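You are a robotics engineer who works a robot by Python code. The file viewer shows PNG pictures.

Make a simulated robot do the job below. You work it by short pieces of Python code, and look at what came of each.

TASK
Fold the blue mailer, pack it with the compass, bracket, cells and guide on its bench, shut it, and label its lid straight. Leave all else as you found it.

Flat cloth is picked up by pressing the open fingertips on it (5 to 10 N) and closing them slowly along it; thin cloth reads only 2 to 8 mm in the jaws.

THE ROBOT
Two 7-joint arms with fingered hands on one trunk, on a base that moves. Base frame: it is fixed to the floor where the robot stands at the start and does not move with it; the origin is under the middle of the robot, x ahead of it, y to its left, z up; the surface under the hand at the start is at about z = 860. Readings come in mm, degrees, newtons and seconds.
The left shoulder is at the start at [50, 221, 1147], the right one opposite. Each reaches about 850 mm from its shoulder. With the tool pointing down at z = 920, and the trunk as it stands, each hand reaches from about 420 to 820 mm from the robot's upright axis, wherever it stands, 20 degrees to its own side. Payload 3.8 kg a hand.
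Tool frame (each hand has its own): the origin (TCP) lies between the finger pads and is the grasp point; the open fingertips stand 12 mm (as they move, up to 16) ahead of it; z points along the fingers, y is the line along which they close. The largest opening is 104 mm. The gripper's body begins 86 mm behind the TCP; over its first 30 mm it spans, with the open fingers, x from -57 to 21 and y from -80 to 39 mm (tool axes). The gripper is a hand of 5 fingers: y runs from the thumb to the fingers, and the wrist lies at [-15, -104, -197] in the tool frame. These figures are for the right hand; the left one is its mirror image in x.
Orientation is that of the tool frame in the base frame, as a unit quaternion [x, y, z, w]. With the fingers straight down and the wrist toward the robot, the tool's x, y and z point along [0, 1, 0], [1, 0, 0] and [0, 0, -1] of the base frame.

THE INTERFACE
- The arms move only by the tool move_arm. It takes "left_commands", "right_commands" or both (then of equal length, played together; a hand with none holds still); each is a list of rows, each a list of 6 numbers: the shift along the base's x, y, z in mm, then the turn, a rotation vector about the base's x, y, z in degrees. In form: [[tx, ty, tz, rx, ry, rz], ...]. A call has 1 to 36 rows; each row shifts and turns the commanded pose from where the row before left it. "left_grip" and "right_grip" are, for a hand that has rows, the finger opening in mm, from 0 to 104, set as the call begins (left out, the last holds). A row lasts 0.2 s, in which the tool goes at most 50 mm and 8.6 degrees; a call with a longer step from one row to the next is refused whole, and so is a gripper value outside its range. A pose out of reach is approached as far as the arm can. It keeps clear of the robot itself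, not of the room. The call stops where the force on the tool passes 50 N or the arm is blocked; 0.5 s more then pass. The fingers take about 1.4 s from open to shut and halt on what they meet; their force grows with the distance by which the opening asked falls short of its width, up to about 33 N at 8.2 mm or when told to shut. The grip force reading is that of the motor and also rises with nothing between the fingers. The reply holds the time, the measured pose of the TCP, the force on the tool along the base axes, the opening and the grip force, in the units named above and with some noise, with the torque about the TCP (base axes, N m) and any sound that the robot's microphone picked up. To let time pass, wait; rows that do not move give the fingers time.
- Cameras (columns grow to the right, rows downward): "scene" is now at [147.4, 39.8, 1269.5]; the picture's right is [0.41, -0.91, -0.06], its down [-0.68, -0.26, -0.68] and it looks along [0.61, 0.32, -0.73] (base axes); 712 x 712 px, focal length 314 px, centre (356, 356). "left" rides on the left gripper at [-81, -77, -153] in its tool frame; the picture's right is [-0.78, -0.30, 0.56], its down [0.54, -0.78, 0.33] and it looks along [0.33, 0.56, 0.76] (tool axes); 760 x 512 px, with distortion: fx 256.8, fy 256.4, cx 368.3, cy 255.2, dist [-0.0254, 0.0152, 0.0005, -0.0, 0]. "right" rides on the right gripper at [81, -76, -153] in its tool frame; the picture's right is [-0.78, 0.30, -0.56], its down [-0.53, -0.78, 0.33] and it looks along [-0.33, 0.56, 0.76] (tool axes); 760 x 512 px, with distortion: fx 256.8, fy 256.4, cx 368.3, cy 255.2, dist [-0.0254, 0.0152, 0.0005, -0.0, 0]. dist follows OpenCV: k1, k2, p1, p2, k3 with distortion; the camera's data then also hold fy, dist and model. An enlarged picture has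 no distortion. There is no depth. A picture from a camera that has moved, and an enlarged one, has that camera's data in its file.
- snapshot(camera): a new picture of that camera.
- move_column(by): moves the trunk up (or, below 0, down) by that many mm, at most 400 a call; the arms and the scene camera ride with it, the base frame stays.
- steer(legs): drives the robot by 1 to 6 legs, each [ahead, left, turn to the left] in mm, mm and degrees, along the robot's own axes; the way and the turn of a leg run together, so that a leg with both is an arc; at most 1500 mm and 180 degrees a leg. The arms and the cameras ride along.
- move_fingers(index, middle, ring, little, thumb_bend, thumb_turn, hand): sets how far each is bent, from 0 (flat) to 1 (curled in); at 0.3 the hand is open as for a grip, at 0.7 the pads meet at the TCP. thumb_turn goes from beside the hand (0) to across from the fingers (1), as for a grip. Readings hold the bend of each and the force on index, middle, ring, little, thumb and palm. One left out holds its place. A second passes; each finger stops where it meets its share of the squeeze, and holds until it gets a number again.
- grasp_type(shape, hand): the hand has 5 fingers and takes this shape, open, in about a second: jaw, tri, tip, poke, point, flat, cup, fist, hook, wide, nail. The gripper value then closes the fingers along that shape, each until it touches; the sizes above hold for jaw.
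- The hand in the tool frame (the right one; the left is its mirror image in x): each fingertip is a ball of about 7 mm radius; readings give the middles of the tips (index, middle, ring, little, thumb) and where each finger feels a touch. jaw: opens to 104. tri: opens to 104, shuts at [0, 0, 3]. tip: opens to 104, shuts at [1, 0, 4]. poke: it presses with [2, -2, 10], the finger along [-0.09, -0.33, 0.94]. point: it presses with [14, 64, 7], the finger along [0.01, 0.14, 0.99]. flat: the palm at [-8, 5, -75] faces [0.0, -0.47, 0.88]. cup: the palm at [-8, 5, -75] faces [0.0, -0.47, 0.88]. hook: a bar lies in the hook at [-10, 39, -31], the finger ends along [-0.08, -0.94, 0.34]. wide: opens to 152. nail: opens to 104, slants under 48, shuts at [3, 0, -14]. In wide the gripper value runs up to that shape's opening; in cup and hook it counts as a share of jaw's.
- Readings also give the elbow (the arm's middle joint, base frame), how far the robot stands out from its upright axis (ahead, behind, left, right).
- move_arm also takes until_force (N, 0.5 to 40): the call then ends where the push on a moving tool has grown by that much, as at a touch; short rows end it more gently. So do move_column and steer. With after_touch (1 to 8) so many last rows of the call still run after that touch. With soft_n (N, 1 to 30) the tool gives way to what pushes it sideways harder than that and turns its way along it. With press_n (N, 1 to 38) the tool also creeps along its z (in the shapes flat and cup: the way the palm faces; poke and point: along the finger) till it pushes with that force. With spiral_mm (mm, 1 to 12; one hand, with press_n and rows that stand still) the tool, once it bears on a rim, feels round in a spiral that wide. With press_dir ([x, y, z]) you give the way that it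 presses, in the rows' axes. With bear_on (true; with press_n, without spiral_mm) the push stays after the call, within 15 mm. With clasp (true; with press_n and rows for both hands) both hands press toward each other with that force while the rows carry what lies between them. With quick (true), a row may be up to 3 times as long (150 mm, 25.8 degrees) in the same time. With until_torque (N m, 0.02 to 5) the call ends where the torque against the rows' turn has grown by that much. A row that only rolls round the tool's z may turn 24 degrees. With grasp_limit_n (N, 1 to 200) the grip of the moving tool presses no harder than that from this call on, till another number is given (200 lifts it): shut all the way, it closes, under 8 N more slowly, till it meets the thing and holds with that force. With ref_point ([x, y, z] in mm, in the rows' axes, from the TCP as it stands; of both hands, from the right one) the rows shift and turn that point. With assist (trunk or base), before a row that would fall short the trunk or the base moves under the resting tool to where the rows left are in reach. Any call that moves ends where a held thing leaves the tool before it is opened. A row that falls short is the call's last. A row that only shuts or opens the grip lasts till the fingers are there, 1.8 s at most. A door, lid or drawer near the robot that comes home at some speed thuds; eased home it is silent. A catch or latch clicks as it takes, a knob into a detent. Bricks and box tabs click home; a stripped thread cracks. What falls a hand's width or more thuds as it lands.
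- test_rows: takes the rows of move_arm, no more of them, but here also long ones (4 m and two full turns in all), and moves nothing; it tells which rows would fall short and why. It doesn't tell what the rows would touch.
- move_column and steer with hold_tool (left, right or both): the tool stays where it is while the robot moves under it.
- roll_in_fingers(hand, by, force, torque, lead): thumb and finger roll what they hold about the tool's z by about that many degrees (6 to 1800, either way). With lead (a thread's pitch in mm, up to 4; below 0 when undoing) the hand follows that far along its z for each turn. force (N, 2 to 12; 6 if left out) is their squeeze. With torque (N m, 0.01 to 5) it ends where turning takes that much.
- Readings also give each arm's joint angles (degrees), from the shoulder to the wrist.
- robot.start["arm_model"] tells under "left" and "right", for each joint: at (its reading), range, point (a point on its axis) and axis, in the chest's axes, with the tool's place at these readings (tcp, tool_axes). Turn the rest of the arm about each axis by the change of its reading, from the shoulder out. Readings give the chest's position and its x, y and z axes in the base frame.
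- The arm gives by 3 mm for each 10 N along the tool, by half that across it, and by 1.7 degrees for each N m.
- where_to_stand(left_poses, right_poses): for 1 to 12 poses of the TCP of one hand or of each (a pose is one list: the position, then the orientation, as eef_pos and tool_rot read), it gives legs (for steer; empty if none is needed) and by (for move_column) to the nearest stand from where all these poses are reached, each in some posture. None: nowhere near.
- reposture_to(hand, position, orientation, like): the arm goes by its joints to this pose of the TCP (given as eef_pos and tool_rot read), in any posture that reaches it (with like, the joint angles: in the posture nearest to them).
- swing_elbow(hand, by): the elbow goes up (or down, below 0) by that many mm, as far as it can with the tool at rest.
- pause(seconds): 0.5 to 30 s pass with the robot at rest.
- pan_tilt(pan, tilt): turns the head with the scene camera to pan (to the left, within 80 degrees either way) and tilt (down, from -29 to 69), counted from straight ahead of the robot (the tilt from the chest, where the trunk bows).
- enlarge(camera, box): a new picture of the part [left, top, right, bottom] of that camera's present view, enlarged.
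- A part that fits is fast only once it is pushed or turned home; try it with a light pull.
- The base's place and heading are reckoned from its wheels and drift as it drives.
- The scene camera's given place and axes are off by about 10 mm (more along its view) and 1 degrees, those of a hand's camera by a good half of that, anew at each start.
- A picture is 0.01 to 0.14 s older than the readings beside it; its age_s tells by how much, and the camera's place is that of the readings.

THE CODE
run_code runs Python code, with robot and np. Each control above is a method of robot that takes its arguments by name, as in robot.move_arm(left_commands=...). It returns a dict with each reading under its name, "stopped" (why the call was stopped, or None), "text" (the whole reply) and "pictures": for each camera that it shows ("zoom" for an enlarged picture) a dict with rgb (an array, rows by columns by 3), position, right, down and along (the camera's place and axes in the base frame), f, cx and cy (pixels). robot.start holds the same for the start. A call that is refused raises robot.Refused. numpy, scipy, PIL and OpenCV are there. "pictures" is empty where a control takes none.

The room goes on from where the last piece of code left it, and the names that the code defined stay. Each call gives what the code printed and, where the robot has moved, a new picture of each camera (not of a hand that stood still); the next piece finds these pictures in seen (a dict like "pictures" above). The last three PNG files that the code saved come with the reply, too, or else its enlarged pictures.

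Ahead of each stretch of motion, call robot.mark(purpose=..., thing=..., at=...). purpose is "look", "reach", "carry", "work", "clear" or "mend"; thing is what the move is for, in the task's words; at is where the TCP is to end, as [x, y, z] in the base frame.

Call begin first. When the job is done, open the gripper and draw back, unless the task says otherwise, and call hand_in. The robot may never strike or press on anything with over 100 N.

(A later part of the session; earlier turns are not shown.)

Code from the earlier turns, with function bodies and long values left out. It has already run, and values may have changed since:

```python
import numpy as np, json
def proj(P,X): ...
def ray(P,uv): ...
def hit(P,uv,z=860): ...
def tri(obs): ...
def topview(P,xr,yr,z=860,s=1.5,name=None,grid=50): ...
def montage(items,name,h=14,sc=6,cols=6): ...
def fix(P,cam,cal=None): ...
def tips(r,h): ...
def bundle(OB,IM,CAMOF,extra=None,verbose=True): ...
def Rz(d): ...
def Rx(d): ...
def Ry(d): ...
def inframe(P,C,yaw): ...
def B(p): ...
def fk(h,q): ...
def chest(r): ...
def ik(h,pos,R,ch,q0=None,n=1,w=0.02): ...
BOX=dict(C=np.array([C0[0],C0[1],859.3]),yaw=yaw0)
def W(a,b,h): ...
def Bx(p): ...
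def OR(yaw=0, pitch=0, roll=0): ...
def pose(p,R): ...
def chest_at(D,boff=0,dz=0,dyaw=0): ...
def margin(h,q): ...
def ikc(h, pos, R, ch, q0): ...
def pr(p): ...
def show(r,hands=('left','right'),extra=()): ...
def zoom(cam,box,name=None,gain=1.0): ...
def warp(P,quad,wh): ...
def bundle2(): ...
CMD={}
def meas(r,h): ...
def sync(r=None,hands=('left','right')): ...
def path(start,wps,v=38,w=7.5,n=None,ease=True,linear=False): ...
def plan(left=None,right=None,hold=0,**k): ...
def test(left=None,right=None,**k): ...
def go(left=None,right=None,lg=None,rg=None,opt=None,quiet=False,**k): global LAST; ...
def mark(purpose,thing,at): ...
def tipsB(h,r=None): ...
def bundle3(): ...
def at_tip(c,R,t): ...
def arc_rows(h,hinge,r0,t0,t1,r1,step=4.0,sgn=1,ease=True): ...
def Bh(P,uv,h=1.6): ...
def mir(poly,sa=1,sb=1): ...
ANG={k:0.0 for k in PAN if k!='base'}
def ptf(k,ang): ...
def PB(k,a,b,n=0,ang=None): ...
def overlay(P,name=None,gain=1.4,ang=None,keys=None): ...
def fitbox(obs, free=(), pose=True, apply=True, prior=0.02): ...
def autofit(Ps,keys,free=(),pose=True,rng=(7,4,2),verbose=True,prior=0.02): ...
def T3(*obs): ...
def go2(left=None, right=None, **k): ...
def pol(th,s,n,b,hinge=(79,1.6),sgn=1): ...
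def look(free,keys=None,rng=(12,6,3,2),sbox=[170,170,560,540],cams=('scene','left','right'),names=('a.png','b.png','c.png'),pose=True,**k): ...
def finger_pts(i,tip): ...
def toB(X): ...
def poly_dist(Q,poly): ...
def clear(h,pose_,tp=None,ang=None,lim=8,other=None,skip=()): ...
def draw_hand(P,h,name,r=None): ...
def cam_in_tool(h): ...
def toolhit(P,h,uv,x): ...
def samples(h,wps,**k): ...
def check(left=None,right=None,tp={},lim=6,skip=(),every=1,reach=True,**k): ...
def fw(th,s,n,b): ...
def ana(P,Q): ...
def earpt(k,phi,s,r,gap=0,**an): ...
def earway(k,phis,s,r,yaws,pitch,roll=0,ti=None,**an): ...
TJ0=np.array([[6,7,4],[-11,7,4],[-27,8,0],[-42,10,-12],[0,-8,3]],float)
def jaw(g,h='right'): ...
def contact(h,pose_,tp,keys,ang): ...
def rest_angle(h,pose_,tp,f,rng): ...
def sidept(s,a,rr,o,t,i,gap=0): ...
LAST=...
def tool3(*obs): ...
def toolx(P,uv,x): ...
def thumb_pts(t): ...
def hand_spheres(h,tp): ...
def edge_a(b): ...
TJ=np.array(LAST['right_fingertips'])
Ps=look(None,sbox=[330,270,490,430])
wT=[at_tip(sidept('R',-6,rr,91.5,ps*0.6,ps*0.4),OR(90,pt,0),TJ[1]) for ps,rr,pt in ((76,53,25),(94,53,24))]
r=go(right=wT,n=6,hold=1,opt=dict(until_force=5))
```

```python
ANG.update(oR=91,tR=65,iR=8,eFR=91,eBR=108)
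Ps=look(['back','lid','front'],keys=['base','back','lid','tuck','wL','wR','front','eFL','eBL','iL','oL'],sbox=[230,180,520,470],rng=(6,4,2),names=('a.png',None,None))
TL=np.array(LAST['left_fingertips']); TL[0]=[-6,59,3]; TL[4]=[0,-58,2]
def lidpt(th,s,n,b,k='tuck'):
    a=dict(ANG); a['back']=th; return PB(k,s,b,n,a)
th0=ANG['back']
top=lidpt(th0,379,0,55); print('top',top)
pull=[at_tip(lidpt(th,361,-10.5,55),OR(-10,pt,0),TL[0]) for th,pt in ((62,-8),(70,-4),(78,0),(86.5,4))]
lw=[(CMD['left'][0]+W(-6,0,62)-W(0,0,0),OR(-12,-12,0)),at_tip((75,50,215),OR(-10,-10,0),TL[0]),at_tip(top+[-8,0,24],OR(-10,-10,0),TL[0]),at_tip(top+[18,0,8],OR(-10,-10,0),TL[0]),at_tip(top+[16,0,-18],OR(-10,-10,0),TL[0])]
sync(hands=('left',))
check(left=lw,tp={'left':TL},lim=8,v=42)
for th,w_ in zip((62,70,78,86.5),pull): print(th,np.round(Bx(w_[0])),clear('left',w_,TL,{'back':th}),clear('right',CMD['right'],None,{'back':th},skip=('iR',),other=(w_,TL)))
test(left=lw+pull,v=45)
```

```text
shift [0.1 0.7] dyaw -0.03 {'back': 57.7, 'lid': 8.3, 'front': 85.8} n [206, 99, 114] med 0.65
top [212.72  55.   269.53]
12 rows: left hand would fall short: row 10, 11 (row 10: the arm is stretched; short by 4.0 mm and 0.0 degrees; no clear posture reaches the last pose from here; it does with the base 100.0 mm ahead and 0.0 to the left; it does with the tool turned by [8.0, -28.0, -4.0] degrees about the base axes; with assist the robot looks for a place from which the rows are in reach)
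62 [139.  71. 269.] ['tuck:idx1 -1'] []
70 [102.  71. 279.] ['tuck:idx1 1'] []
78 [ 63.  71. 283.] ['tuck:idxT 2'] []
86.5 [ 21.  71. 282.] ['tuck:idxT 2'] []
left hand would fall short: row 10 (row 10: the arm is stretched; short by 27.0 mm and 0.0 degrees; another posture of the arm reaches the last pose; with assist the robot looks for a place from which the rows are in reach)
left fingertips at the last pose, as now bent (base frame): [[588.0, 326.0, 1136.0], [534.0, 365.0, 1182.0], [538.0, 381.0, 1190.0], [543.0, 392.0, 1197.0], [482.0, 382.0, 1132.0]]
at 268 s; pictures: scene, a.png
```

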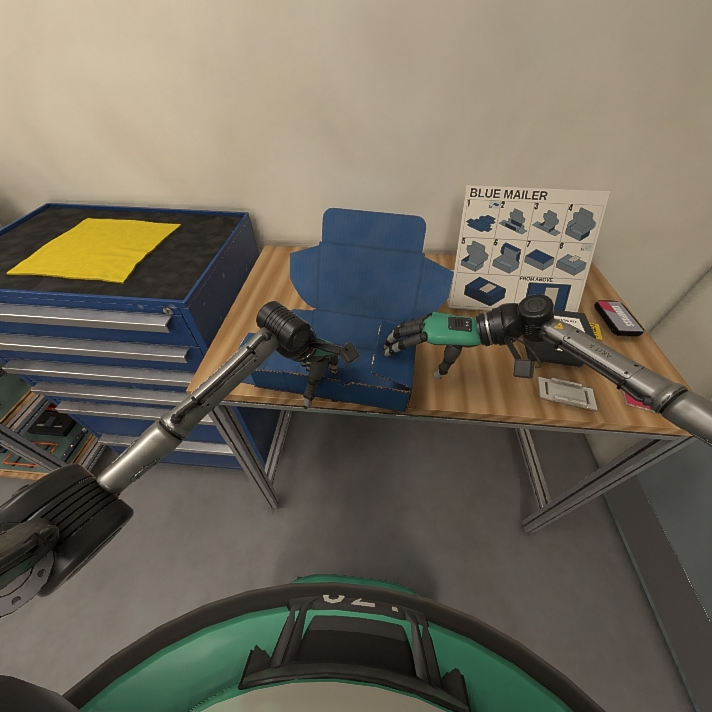

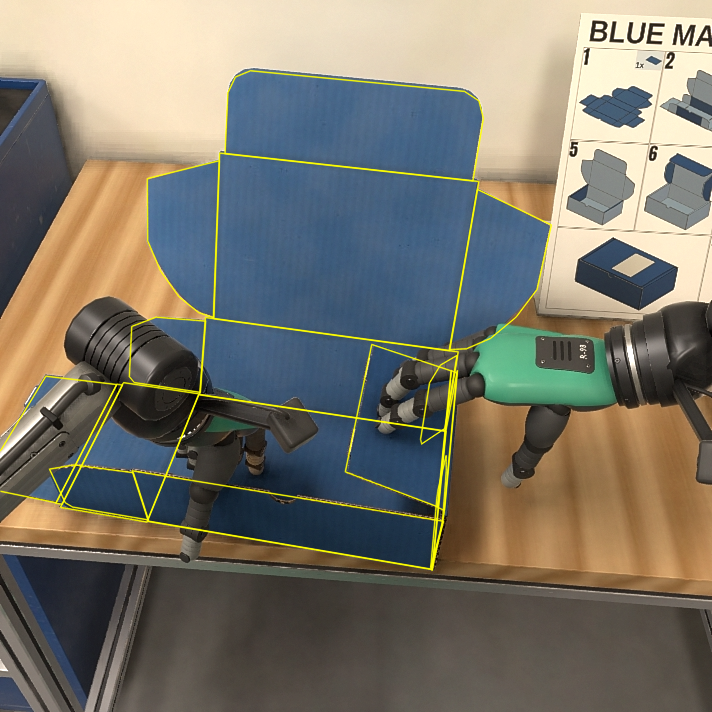

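```python
E=np.array([-6,50,-20.]); bb=70
top=lidpt(ANG['back'],379,0,bb)
Rk=OR(-10,12,0)
pull=[at_tip(lidpt(th,379,-1,bb),OR(-10,pt,0),E) for th,pt in ((63,11),(71,9),(79,7),(86.5,5))]
lw=[(CMD['left'][0]+W(-6,0,62)-W(0,0,0),OR(-12,-10,0)),at_tip((70,55,215),OR(-10,4,0),TL[0]),at_tip(top+[-12,0,20],Rk,TL[0]),at_tip(top+[18,0,12],Rk,TL[0]),at_tip(top+[7,0,0],Rk,E)]
check(left=lw,tp={'left':TL},lim=8,v=42)
for th,w_ in zip((63,71,79,86.5),pull): print(th,np.round(Bx(w_[0])),clear('left',w_,TL,{'back':th}))
test(left=lw+pull,v=45)
```

```text
11 left [177.  84. 240.] ['tuck:mid1 4', 'tuck:idx1 8']
12 rows: every row is in reach
63 [145.  84. 251.] ['tuck:idx1 2']
71 [104.  84. 265.] ['tuck:idx1 2']
79 [ 62.  84. 274.] ['tuck:idx1 2']
86.5 [ 22.  84. 277.] ['tuck:idxT 2']
every row is in reach
left fingertips at the last pose, as now bent (base frame): [[593.0, 339.0, 1131.0], [537.0, 378.0, 1176.0], [542.0, 394.0, 1184.0], [546.0, 405.0, 1191.0], [487.0, 395.0, 1125.0]]
at 271 s; pictures: scene
```

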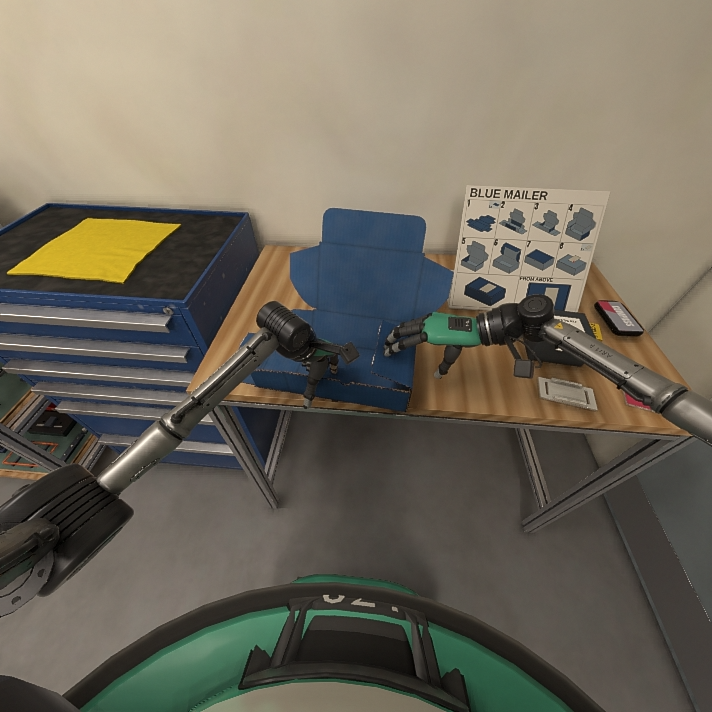

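```python
mark('reach','blue mailer',lw[-1][0])
r=go2(left=lw,lg=104,v=42,hold=1)
print(tipsB('left').round(1), r.get('left_touch')); print(tipsB('right').round(1))
Ps=look(['back','lid','front'],keys=['base','back','lid','tuck','wL','wR','front','eFL','eBL','iL','oL'],sbox=[220,150,520,450],rng=(8,5,3,2))
```

```text
t 274.9 stopped None 
left box [175.2  84.5 237.4] ypr [-9.8 11.1 -0.1] F [4.8 2.6 7.1] gap 97.7 ff [8.9, 0.1, 0.0, 0.0, 0.0, 0.0] q [64, 10, -32, 57, 31, -63, 6]
right box [ -16.5 -122.4   84.6] ypr [89.8 24.8 -0.1] F [-1.2 -0.9  2. ] gap 94.0 ff [0.0, 2.7, 0.1, 0.0, 0.0, 0.0] q [52, 40, -63, 74, -56, 55, 99]
  | left joints allow a turn about the tool's z of: [40.0, -70.0]
[[237.2  74.8 249.9]
 [164.2  95.9 282.2]
 [162.3 112.5 290.3]
 [162.2 125.  296.1]
 [118.5  94.7 225.4]] [[-1.3, 71.8, 3.1], None, None, None, None]
[[ -22.2  -68.7  107.4]
 [  -5.4  -67.1  105.4]
 [  11.8  -69.1  109.1]
 [  26.1  -79.3  124.6]
 [ -17.1 -175.    59.9]]
shift [-8.1 -0.7] dyaw 0.67 {'back': 54.4, 'lid': 3.1, 'front': 82.7} n [255, 96, 78] med 0.99
at 277 s; pictures: scene, left, a.png, b.png, c.png
```

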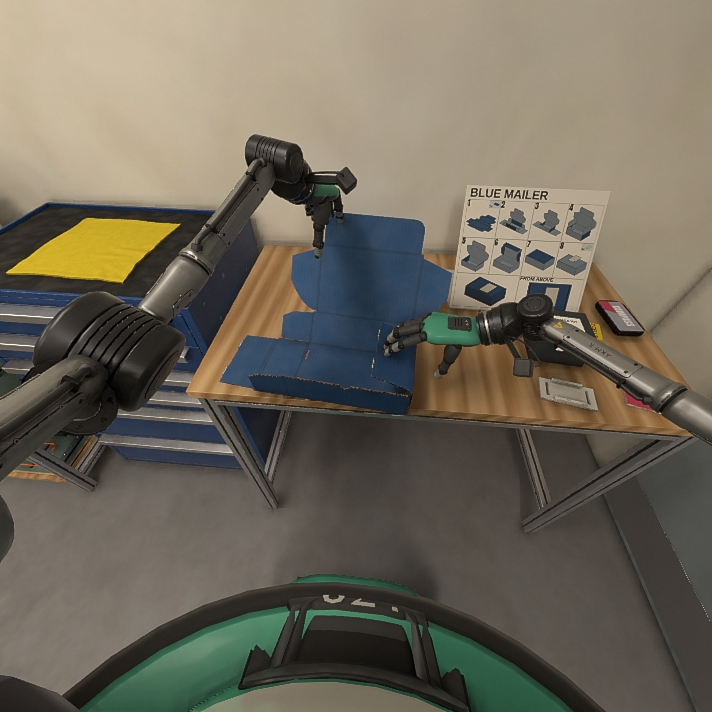

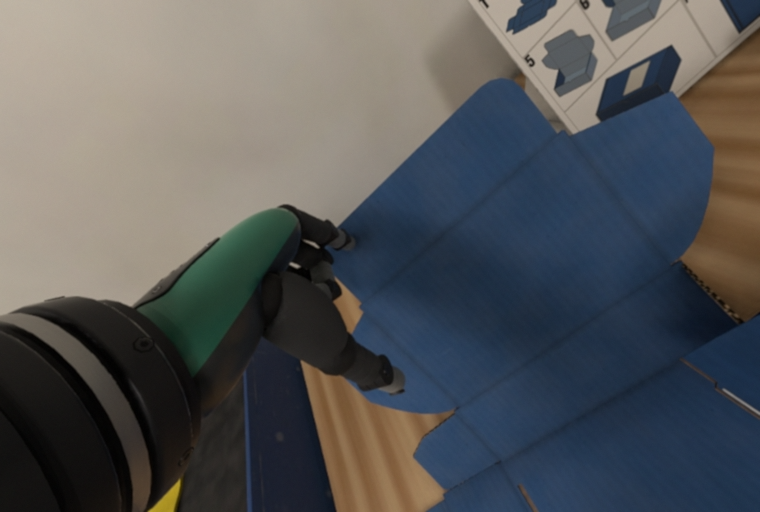

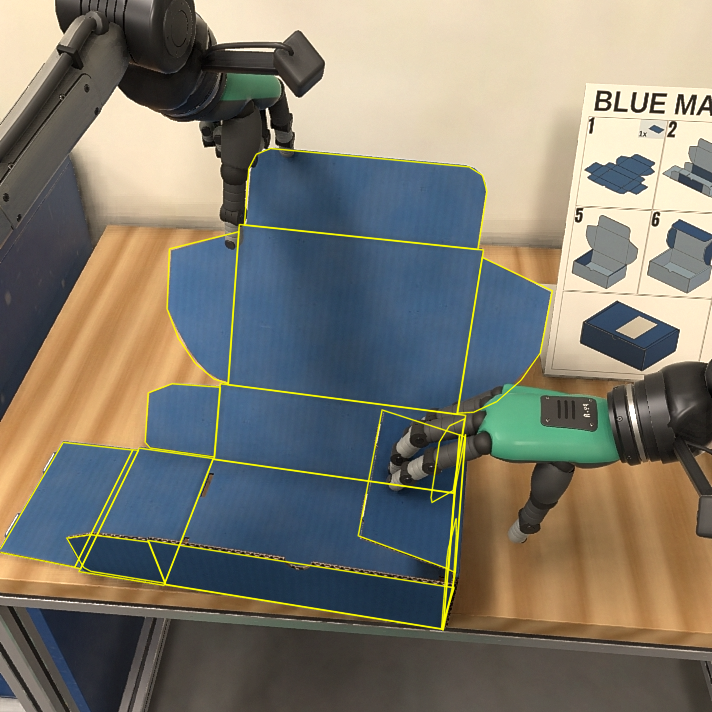

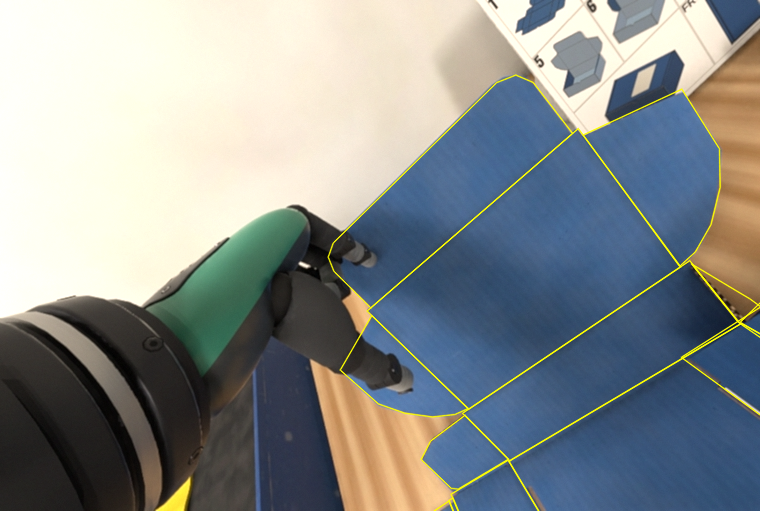

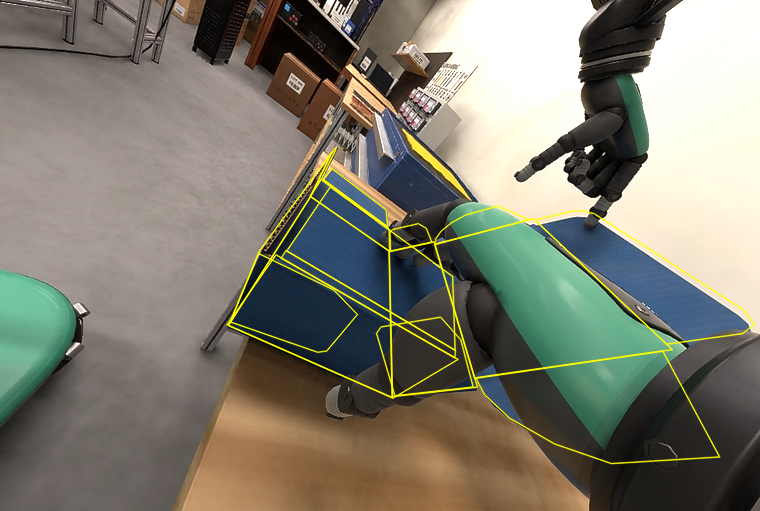

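```python
sync(hands=('left',))
p=CMD['left'][0]+W(16,-4,38)-W(0,0,0)
print(test(left=[(p,OR(-10,15,0))]))
mark('mend','blue mailer',p)
r=go2(left=[(p,OR(-10,15,0))],v=20,hold=1)
print(tipsB('left').round(1), r.get('left_touch')); print(tipsB('right').round(1))
ANG.update(back=56,lid=7)
Ps=look(['back','lid','front','tuck'],keys=['base','back','lid','tuck','wL','wR','front','eFL','eBL','iL','oL'],sbox=[220,150,520,450],rng=(12,8,5,3,2))
print(lidpt(ANG['back'],379,0,70))
```

```text
every row is in reach
left fingertips at the last pose, as now bent (base frame): [[751.0, 284.0, 1142.0], [691.0, 326.0, 1175.0], [694.0, 343.0, 1182.0], [697.0, 355.0, 1189.0], [650.0, 338.0, 1115.0]]
every row is in reach
left fingertips at the last pose, as now bent (base frame): [[751.0, 284.0, 1142.0], [691.0, 326.0, 1175.0], [694.0, 343.0, 1182.0], [697.0, 355.0, 1189.0], [650.0, 338.0, 1115.0]]
t 280.6 stopped None 
left box [198.3  79.8 269.4] ypr [-10.2  13.6   0. ] F [0.1 0.  0.3] gap 91.1 ff [0.1, 0.1, 0.1, 0.0, 0.1, 0.0] q [68, 9, -31, 54, 30, -62, 5]
right box [  -8.6 -123.    83.5] ypr [89.  24.7 -0.1] F [-0.4  0.3  2.6] gap 94.0 ff [0.1, 2.4, 0.0, 0.0, 0.0, 0.1] q [52, 40, -63, 74, -56, 55, 99]
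  | left joints allow a turn about the tool's z of: [30.0, -60.0]
[[254.6  68.4 281.2]
 [185.4  91.4 313.6]
 [183.2 108.1 321.5]
 [182.9 120.6 327.3]
 [142.3  90.2 254.9]] None
[[ -13.5  -69.1  106.2]
 [   3.3  -67.7  104.2]
 [  20.4  -69.9  107.9]
 [  34.6  -80.4  123.4]
 [  -9.9 -175.6   58.9]]
shift [1.  0.3] dyaw -0.29 {'back': 52.8, 'lid': 4.1, 'front': 92.5, 'tuck': -1.2} n [262, 96, 105] med 0.71
[248.55  70.   248.94]
at 283 s; pictures: scene, left, a.png, b.png, c.png
```

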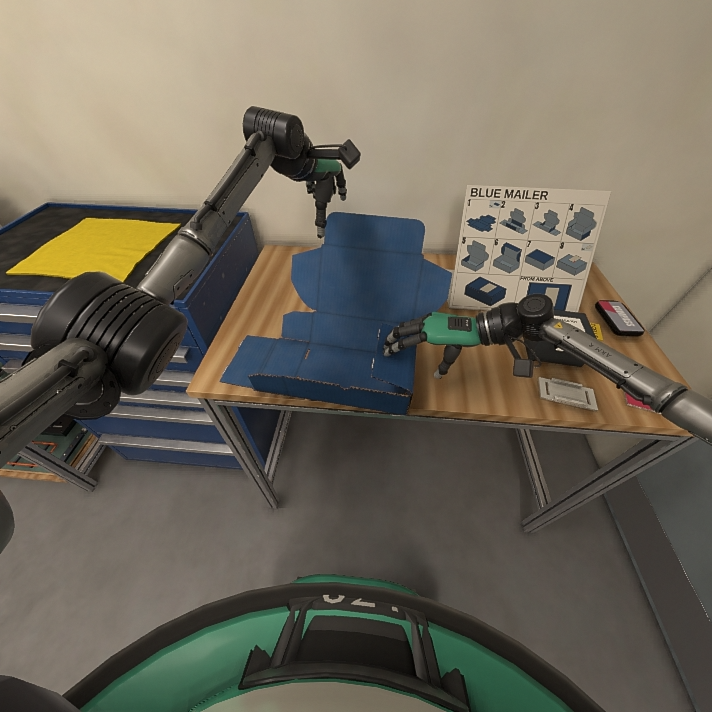

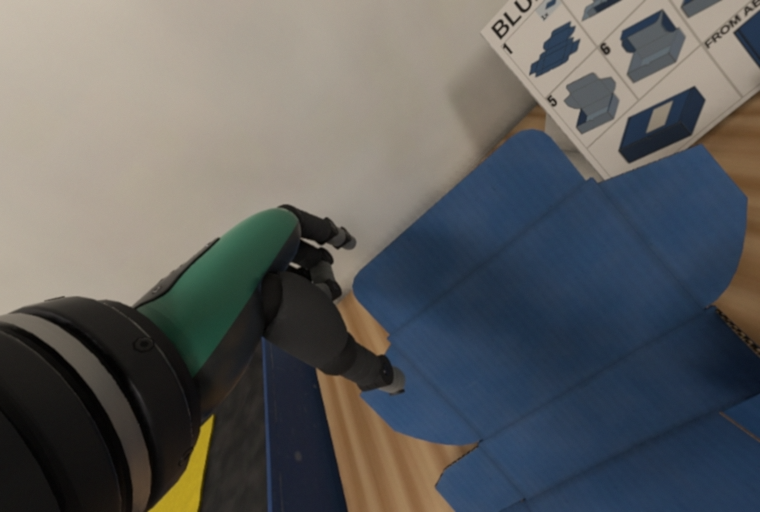

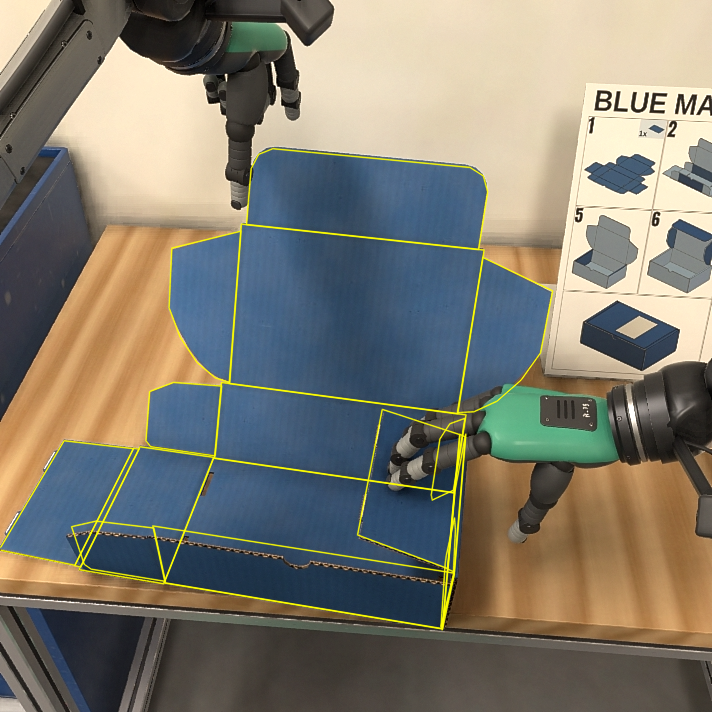

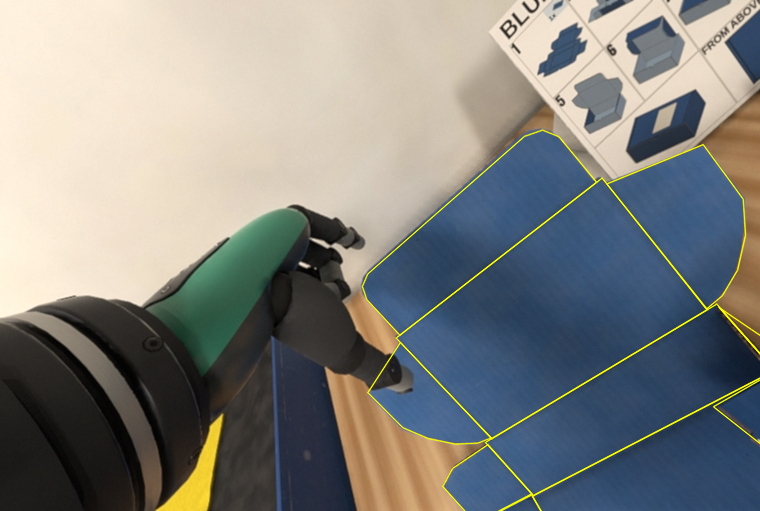

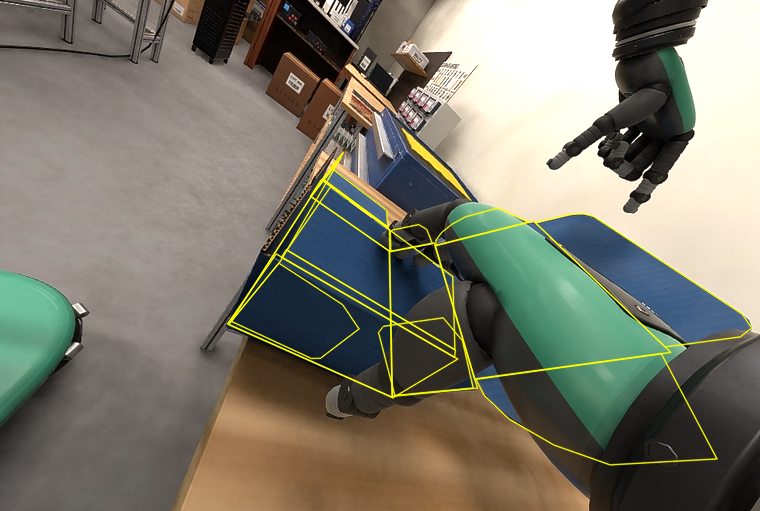

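```python
ANG['front']=80
sync(hands=('left',)); TL=np.array(LAST['left_fingertips']); print(TL)
th0=ANG['back']
for nm,k,s_,bb,pt in (('top','tuck',379,75,14),('top','tuck',379,75,19),('wing','wL',291,152,10),('wing','wL',291,152,16)):
    top=lidpt(th0,s_,0,bb,k); Rk=OR(-10,pt,0); E=TL[0]+[0,-9,-24]
    w1=at_tip(top+[20,0,22],Rk,TL[0]); w2=at_tip(top+[7,0,2],Rk,E)
    print(nm,pt,np.round(top),np.round(Bx(w2[0]+Rk@TL[0])),clear('left',w1,TL),clear('left',w2,TL),robot.test_rows(**plan(left=[w1,w2]))['text'].split('\n')[0][:120])
```

```text
[[ -1.3  58.6   2.1]
 [  9.2  -3.9 -46.4]
 [ 25.2  -7.  -55.3]
 [ 37.5  -8.1 -61.5]
 [  0.3 -58.8   0.7]]
top 14 [249.  75. 249.] [270.  72. 230.] [] ['tuck:mid1 2'] every row is in reach
top 19 [249.  75. 249.] [272.  72. 231.] [] ['tuck:mid1 -0', 'tuck:ring1 8'] every row is in reach
wing 10 [199. 152. 176.] [219. 150. 156.] [] ['wL:mid1 3', 'wL:idx1 7'] every row is in reach
wing 16 [199. 152. 176.] [221. 149. 157.] [] ['wL:mid1 1', 'wL:idx1 7'] every row is in reach
at 287 s; pictures: scene
```

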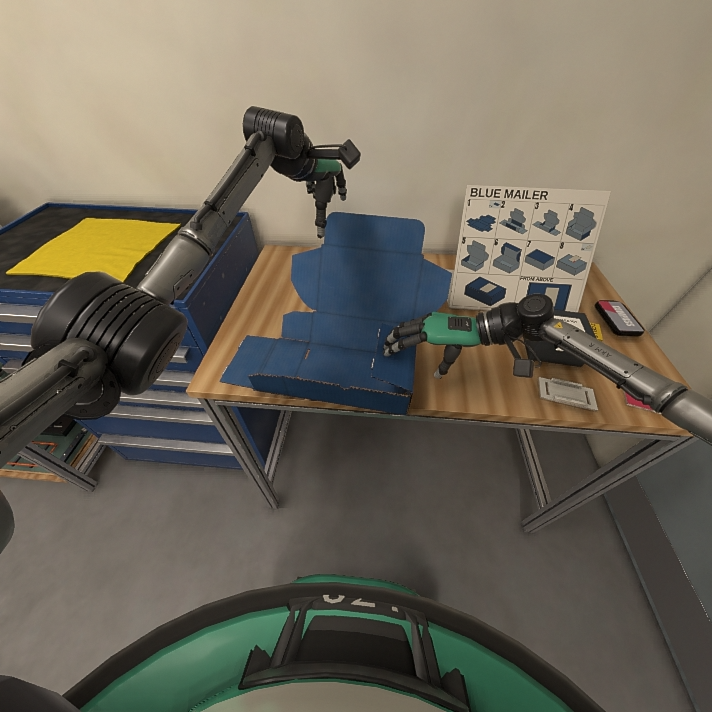

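```python
bb=80; E=TL[0]+[0,-8,-20]
top=lidpt(th0,379,0,bb); Rk=OR(-10,13,0)
w1=at_tip(top+[20,-4,20],Rk,TL[0]); w2=at_tip(top+[9,0,2],Rk,E)
pull=[at_tip(lidpt(th,379,-1,bb),OR(-10,pt,0),E) for th,pt in ((56,12),(63,10),(70,8))]
print(clear('left',w1,TL),clear('left',w2,TL),[clear('left',w_,TL,{'back':th}) for th,w_ in zip((56,63,70),pull)])
t=robot.test_rows(**plan(left=[w1,w2]+pull))['text']; print(t.split('\n')[0])
if 'every row' in t:
    mark('reach','blue mailer',w2[0])
    r=go2(left=[w1,w2],v=16)
    print(tipsB('left').round(1))
    if max(r['left_finger forces'])<1.5:
        mark('work','blue mailer',pull[-1][0])
        r=go2(left=pull,v=16,hold=1); print(tipsB('left').round(1), r.get('left_touch')); print(tipsB('right').round(1))
        ANG.update(back=70)
    Ps=look(['back','lid'],keys=['base','back','lid','tuck','wL','wR','eBL','iL','oL'],sbox=[220,150,520,450],rng=(16,10,5,3,2))
```

```text
[] ['tuck:mid1 4'] [['tuck:idx1 2'], ['tuck:idx1 2'], ['tuck:idx1 2']]
every row is in reach
t 290.5 stopped None 
left box [212.8  90.  223.1] ypr [-10.   13.   -0.1] F [-0.1  0.2  0.7] gap 91.1 ff [0.1, 0.0, 0.0, 0.1, 0.0, 0.1] q [69, 6, -31, 42, 31, -54, 1]
right box [  -8.8 -123.4   83.3] ypr [89.3 24.7 -0.1] F [-0.4 -0.7  1.7] gap 94.0 ff [0.0, 1.7, 0.0, 0.0, 0.0, 0.0] q [52, 40, -63, 74, -56, 55, 99]
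  | left joints allow a turn about the tool's z of: [20.0, -50.0]
[[269.3  78.7 234.2]
 [200.4 101.7 267.4]
 [198.3 118.3 275.4]
 [198.  130.9 281.1]
 [156.6 100.3 209.2]]
t 293.0 stopped None 
left box [123.   90.5 264. ] ypr [-10.2   8.2   0.2] F [1.3 0.2 1.2] gap 94.8 ff [0.8, 1.7, 0.0, 0.0, 0.0, 0.0] q [58, 16, -30, 77, 31, -77, 11]
right box [  -9.1 -123.2   83.3] ypr [89.4 24.6  0.1] F [-0.4  0.1  2.2] gap 94.0 ff [0.0, 1.4, 0.0, 0.1, 0.0, 0.1] q [52, 40, -63, 74, -56, 55, 99]
  | left joints allow a turn about the tool's z of: [60.0, -90.0]
[[177.8  79.4 268.4]
 [114.3 101.2 309.4]
 [112.8 117.7 317.8]
 [113.  130.1 323.9]
 [ 65.9 101.1 254.9]] [[-4.8, 38.8, -22.7], [9.7, 32.7, -21.8], None, None, None]
[[ -14.5  -69.4  106. ]
 [   2.4  -67.9  103.9]
 [  19.5  -70.   107.6]
 [  33.9  -80.3  123. ]
 [ -10.2 -175.9   58.7]]
shift [-0.4  0.5] dyaw 0.3 {'back': 66.0, 'lid': 12.2} n [200, 89, 98] med 0.96
at 295 s; pictures: scene, left, a.png, b.png, c.png
```

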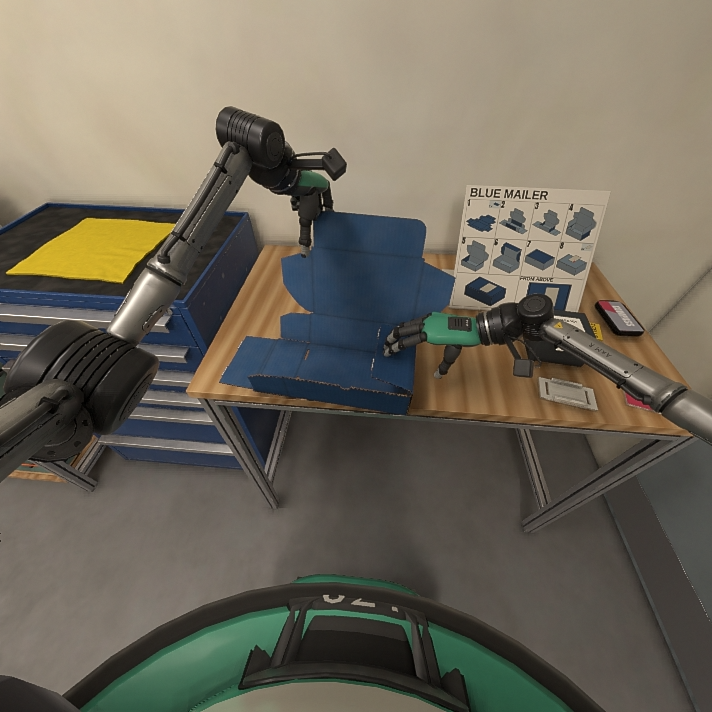

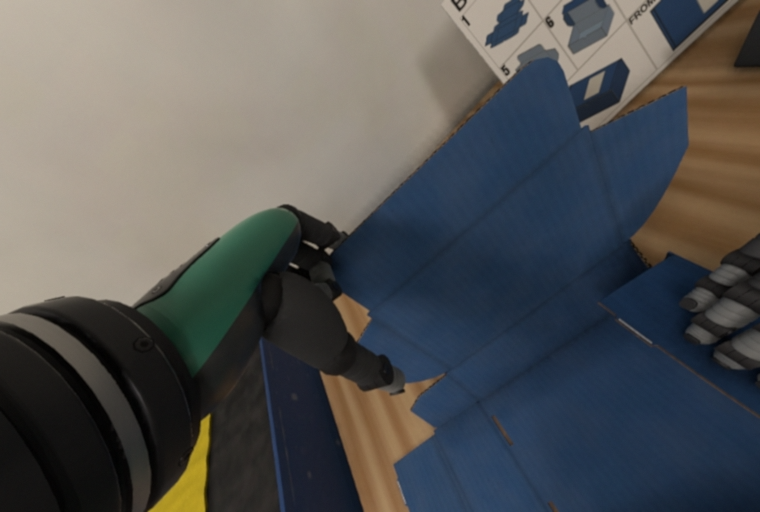

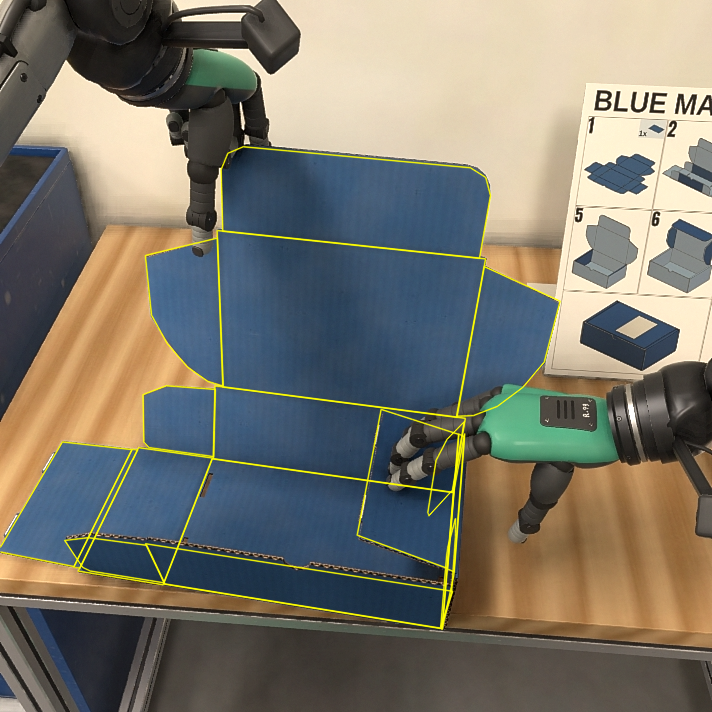

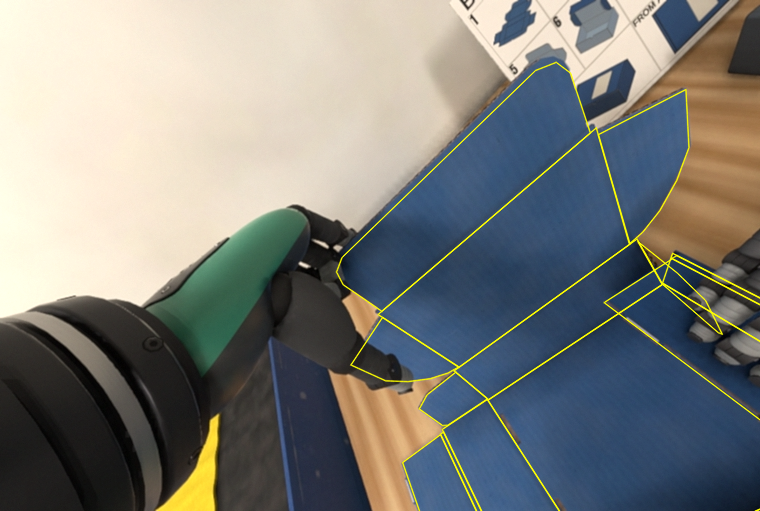

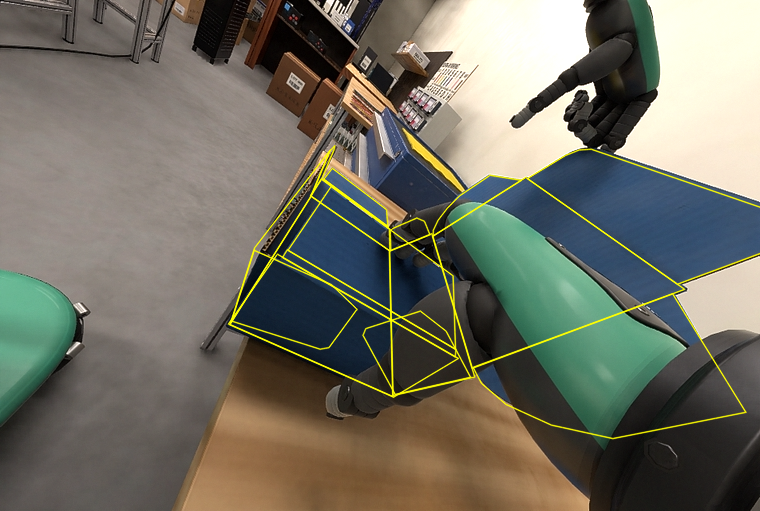

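```python
ANG['lid']=13; ANG['tuck']=1
E=np.array([-3,47,-16.])
pull=[at_tip(lidpt(th,381,-1,bb),OR(-10,pt,0),E) for th,pt in ((72,7),(79,5),(86,3))]
for th,w_ in zip((72,79,86),pull): print(th,np.round(Bx(w_[0])),clear('left',w_,TL,{'back':th}),clear('right',CMD['right'],None,{'back':th},skip=('iR',),other=(w_,TL)))
mark('work','blue mailer',pull[-1][0])
r=go2(left=pull,v=16,hold=1); print(tipsB('left').round(1), r.get('left_touch')); print(tipsB('right').round(1))
ANG.update(back=85,eBR=95)
Ps=look(['back','lid','tuck'],keys=['base','back','lid','tuck','wL','wR','eBL','iL','oL'],sbox=[220,170,520,470],rng=(16,10,5,3,2))
```

```text
72 [ 79.  91. 277.] ['tuck:idxT 7'] []
79 [ 42.  91. 282.] ['tuck:idxT 5'] []
86 [  4.  91. 282.] ['tuck:idxT 2'] []
t 298.6 stopped None 
left box [  4.6  91.1 281.7] ypr [-10.3   3.2   0. ] F [ 0.2 -0.4  1.3] gap 91.1 ff [0.2, 0.1, 0.1, 0.0, 0.1, 0.0] q [49, 26, -26, 106, 36, -95, 20]
right box [  -9.  -123.8   83.2] ypr [89.  24.5 -0.1] F [-0.7 -0.6  1.3] gap 94.0 ff [0.0, 1.1, 0.0, 0.1, 0.1, 0.0] q [52, 40, -63, 74, -56, 55, 99]
  | left joints allow a turn about the tool's z of: [130.0, -160.0]
[[ 62.9  80.7 283.5]
 [ -0.2 101.3 327.8]
 [ -0.9 117.7 336.5]
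 [ -0.1 130.  342.7]
 [-53.1 101.9 277.7]] [[-4.3, 45.0, -16.6], None, None, None, None]
[[ -14.   -69.9  105.7]
 [   2.9  -68.5  103.6]
 [  20.   -70.7  107.4]
 [  34.2  -81.1  123. ]
 [ -10.4 -176.5   58.8]]
shift [-4.4 -0. ] dyaw -0.15 {'back': 85.8, 'lid': 13.9, 'tuck': -2.4} n [172, 172, 124] med 1.02
at 301 s; pictures: scene, left, a.png, b.png, c.png
```

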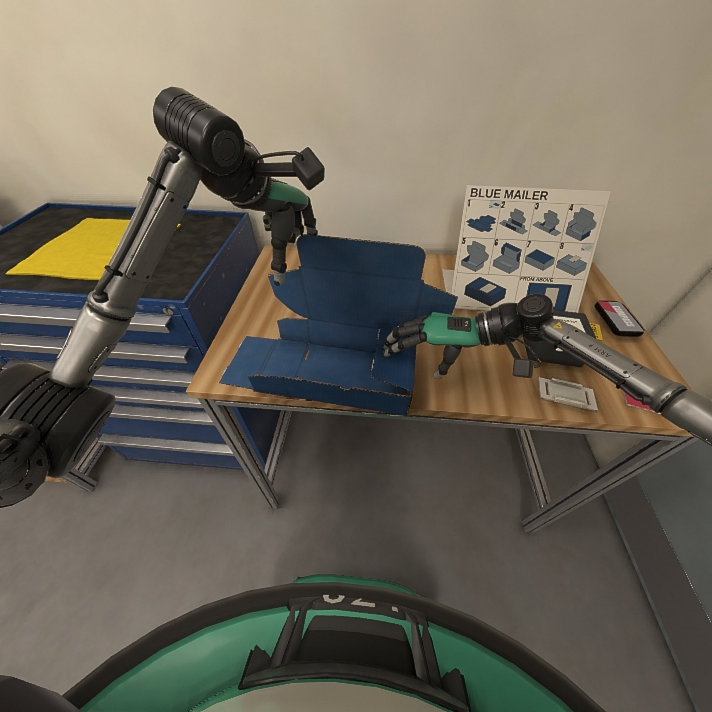

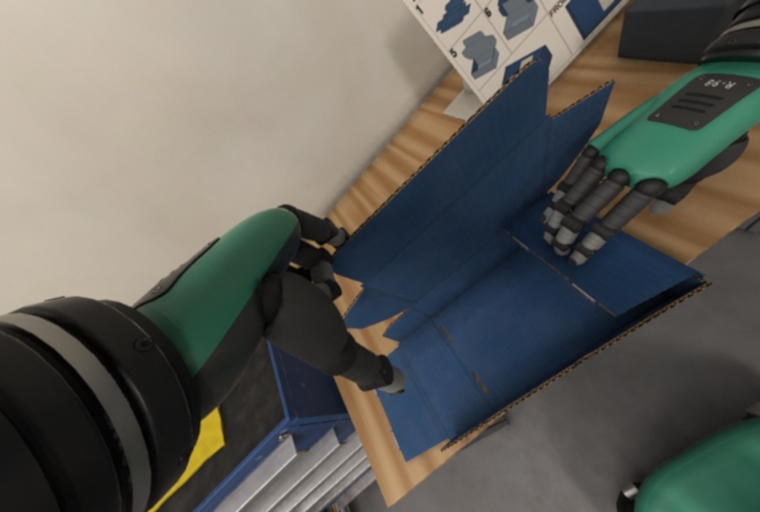

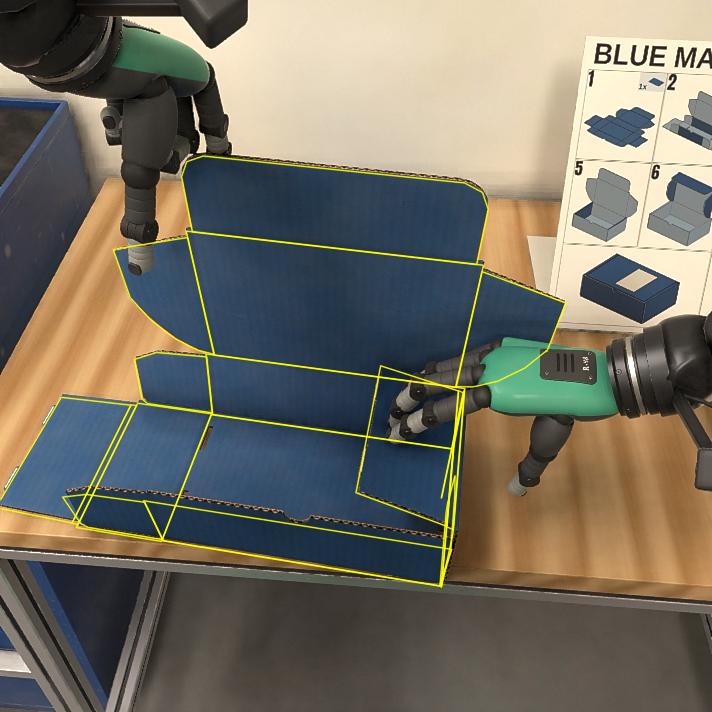

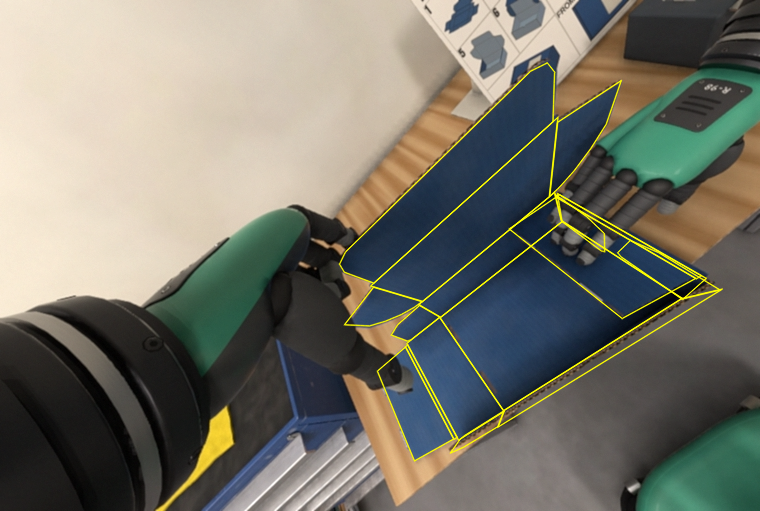

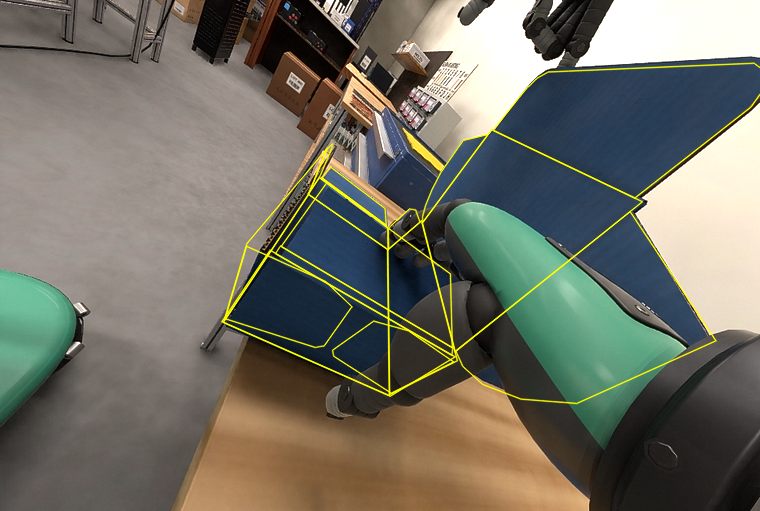

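```python
ANG.update(front=85,eFR=91,eBR=91)
print(Bx(CMD['right'][0]),tipsB('right').round(1))
def jaw(g,h='right'):
    f=g/104; t=TJ0+(np.array([[6,59,3],[-11,59,4],[-28,60,0],[-43,57,-19],[0,-60,2]])-TJ0)*f; t[:,2]+=3.5*4*f*(1-f)
    return t*[-1 if h=='left' else 1,1,1]
steps=[]
for ps,g,pt,rr in ((97,76,22,53),(125,52,14,52),(153,28,6,50)):
    t_=min(ps-10,105); tp=jaw(g); w_=at_tip(sidept('R',4,rr,91,t_,ps-t_),OR(90,pt,0),tp[1]); steps.append((w_,g))
    print(ps,g,np.round(Bx(w_[0])),np.round(toB(w_[0]+tp@w_[1].T))[[0,1,2,3,4]].tolist(),clear('right',w_,tp,{'oR':91,'tR':t_,'iR':ps-t_}))
wfin=(W(-7,-122.5,31),OR(90,0,0)); print(clear('right',wfin,jaw(6),{'oR':90,'tR':90,'iR':90},lim=12))
test(right=[s[0] for s in steps]+[wfin])
```

```text
[  -6.   -122.57   84.7 ] [[  -9.4  -69.9  105.7]
 [   7.4  -68.5  103.6]
 [  24.6  -70.6  107.4]
 [  38.8  -81.   123. ]
 [  -5.5 -176.5   58.8]]
97 76 [  -7. -107.   72.] [[-13.0, -63.0, 83.0], [4.0, -63.0, 83.0], [21.0, -63.0, 87.0], [36.0, -71.0, 102.0], [-7.0, -148.0, 50.0]] ['iR:midT -0', 'iR:idxT 1', 'iR:ringT 4']
125 52 [  -7. -103.   55.] [[-13.0, -70.0, 56.0], [4.0, -70.0, 56.0], [21.0, -70.0, 60.0], [36.0, -74.0, 75.0], [-7.0, -135.0, 41.0]] ['eFR:thT 4', 'oR:thT 2', 'iR:midT -0', 'iR:idxT 0', 'iR:ringT 3']
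153 28 [  -7. -109.   43.] [[-13.0, -87.0, 39.0], [4.0, -87.0, 38.0], [20.0, -86.0, 42.0], [35.0, -87.0, 56.0], [-7.0, -130.0, 35.0]] ['eFR:thT -1', 'eBR:thT 6', 'oR:thT -3', 'tR:thB 8', 'iR:midT -0', 'iR:idxT 0', 'iR:ringT 2', 'iR:litT 8']
['eFR:idxT 2', 'eFR:thT 2', 'eFR:midT 6', 'eBR:midT 2', 'eBR:ringT 3', 'eBR:litT 5', 'eBR:thT 8', 'oR:thT -0', 'oR:idxT 4', 'oR:midT 4', 'oR:ringT 5', 'oR:litT 7', 'tR:thB 7', 'tR:lit0 10', 'iR:idxT -3', 'iR:midT -3', 'iR:ringT -2', 'iR:litT -1']
every row is in reach
right fingertips at the last pose, as now bent (base frame): [[453.0, 235.0, 886.0], [469.0, 231.0, 884.0], [486.0, 226.0, 888.0], [499.0, 219.0, 906.0], [424.0, 121.0, 889.0]]
at 303 s; pictures: scene
```

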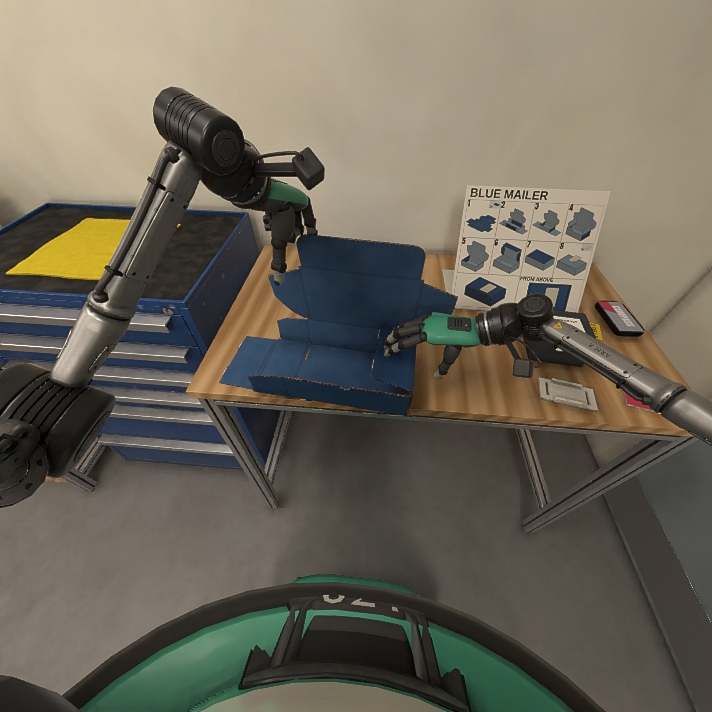

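```python
mark('work','blue mailer',wfin[0])
for w_,g in steps[:2]:
    r=go2(right=[w_],rg=g,n=3,quiet=True); show(r,('right',)); print(tipsB('right').round(0).tolist(), r.get('right_touch'))
ANG.update(oR=91,tR=105,iR=20)
Ps=look(None,sbox=[340,290,480,430],cams=('scene','left','right'))
Zb=zoom('left',[480,150,740,325],'b.png',2.2)
```

```text
t 305.6 stopped None 
right box [  -6.8 -109.3   69.3] ypr [90.1 21.5  0.4] F [ 0.2 -0.4  2.2] gap 53.4 ff [3.1, 0.1, 0.1, 0.1, 2.7, 0.0] q [53, 37, -66, 72, -60, 55, 101]
  | right joints allow a turn about the tool's z of: [30.0, -360.0]
[[-12.0, -73.0, 78.0], [4.0, -70.0, 80.0], [21.0, -67.0, 86.0], [36.0, -71.0, 99.0], [-7.0, -131.0, 58.0]] [[5.1, 33.8, 9.1], None, None, None, [1.6, -18.3, 4.7]]
t 307.2 stopped None 
right box [  -3.4 -102.6   54.1] ypr [89.9 13.4  0.4] F [-0.3  0.5  2.4] gap 50.6 ff [2.3, 0.4, 0.5, 0.0, 0.1, 0.0] q [58, 35, -72, 71, -67, 53, 109]
  | right joints allow a turn about the tool's z of: [30.0, -60.0]
[[-10.0, -70.0, 58.0], [8.0, -68.0, 58.0], [25.0, -71.0, 61.0], [40.0, -74.0, 73.0], [-3.0, -130.0, 45.0]] [[6.1, 28.5, 7.1], None, [-27.2, 27.5, 4.4], None, None]
at 311 s; pictures: scene, right, a.png, c.png, b.png
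```

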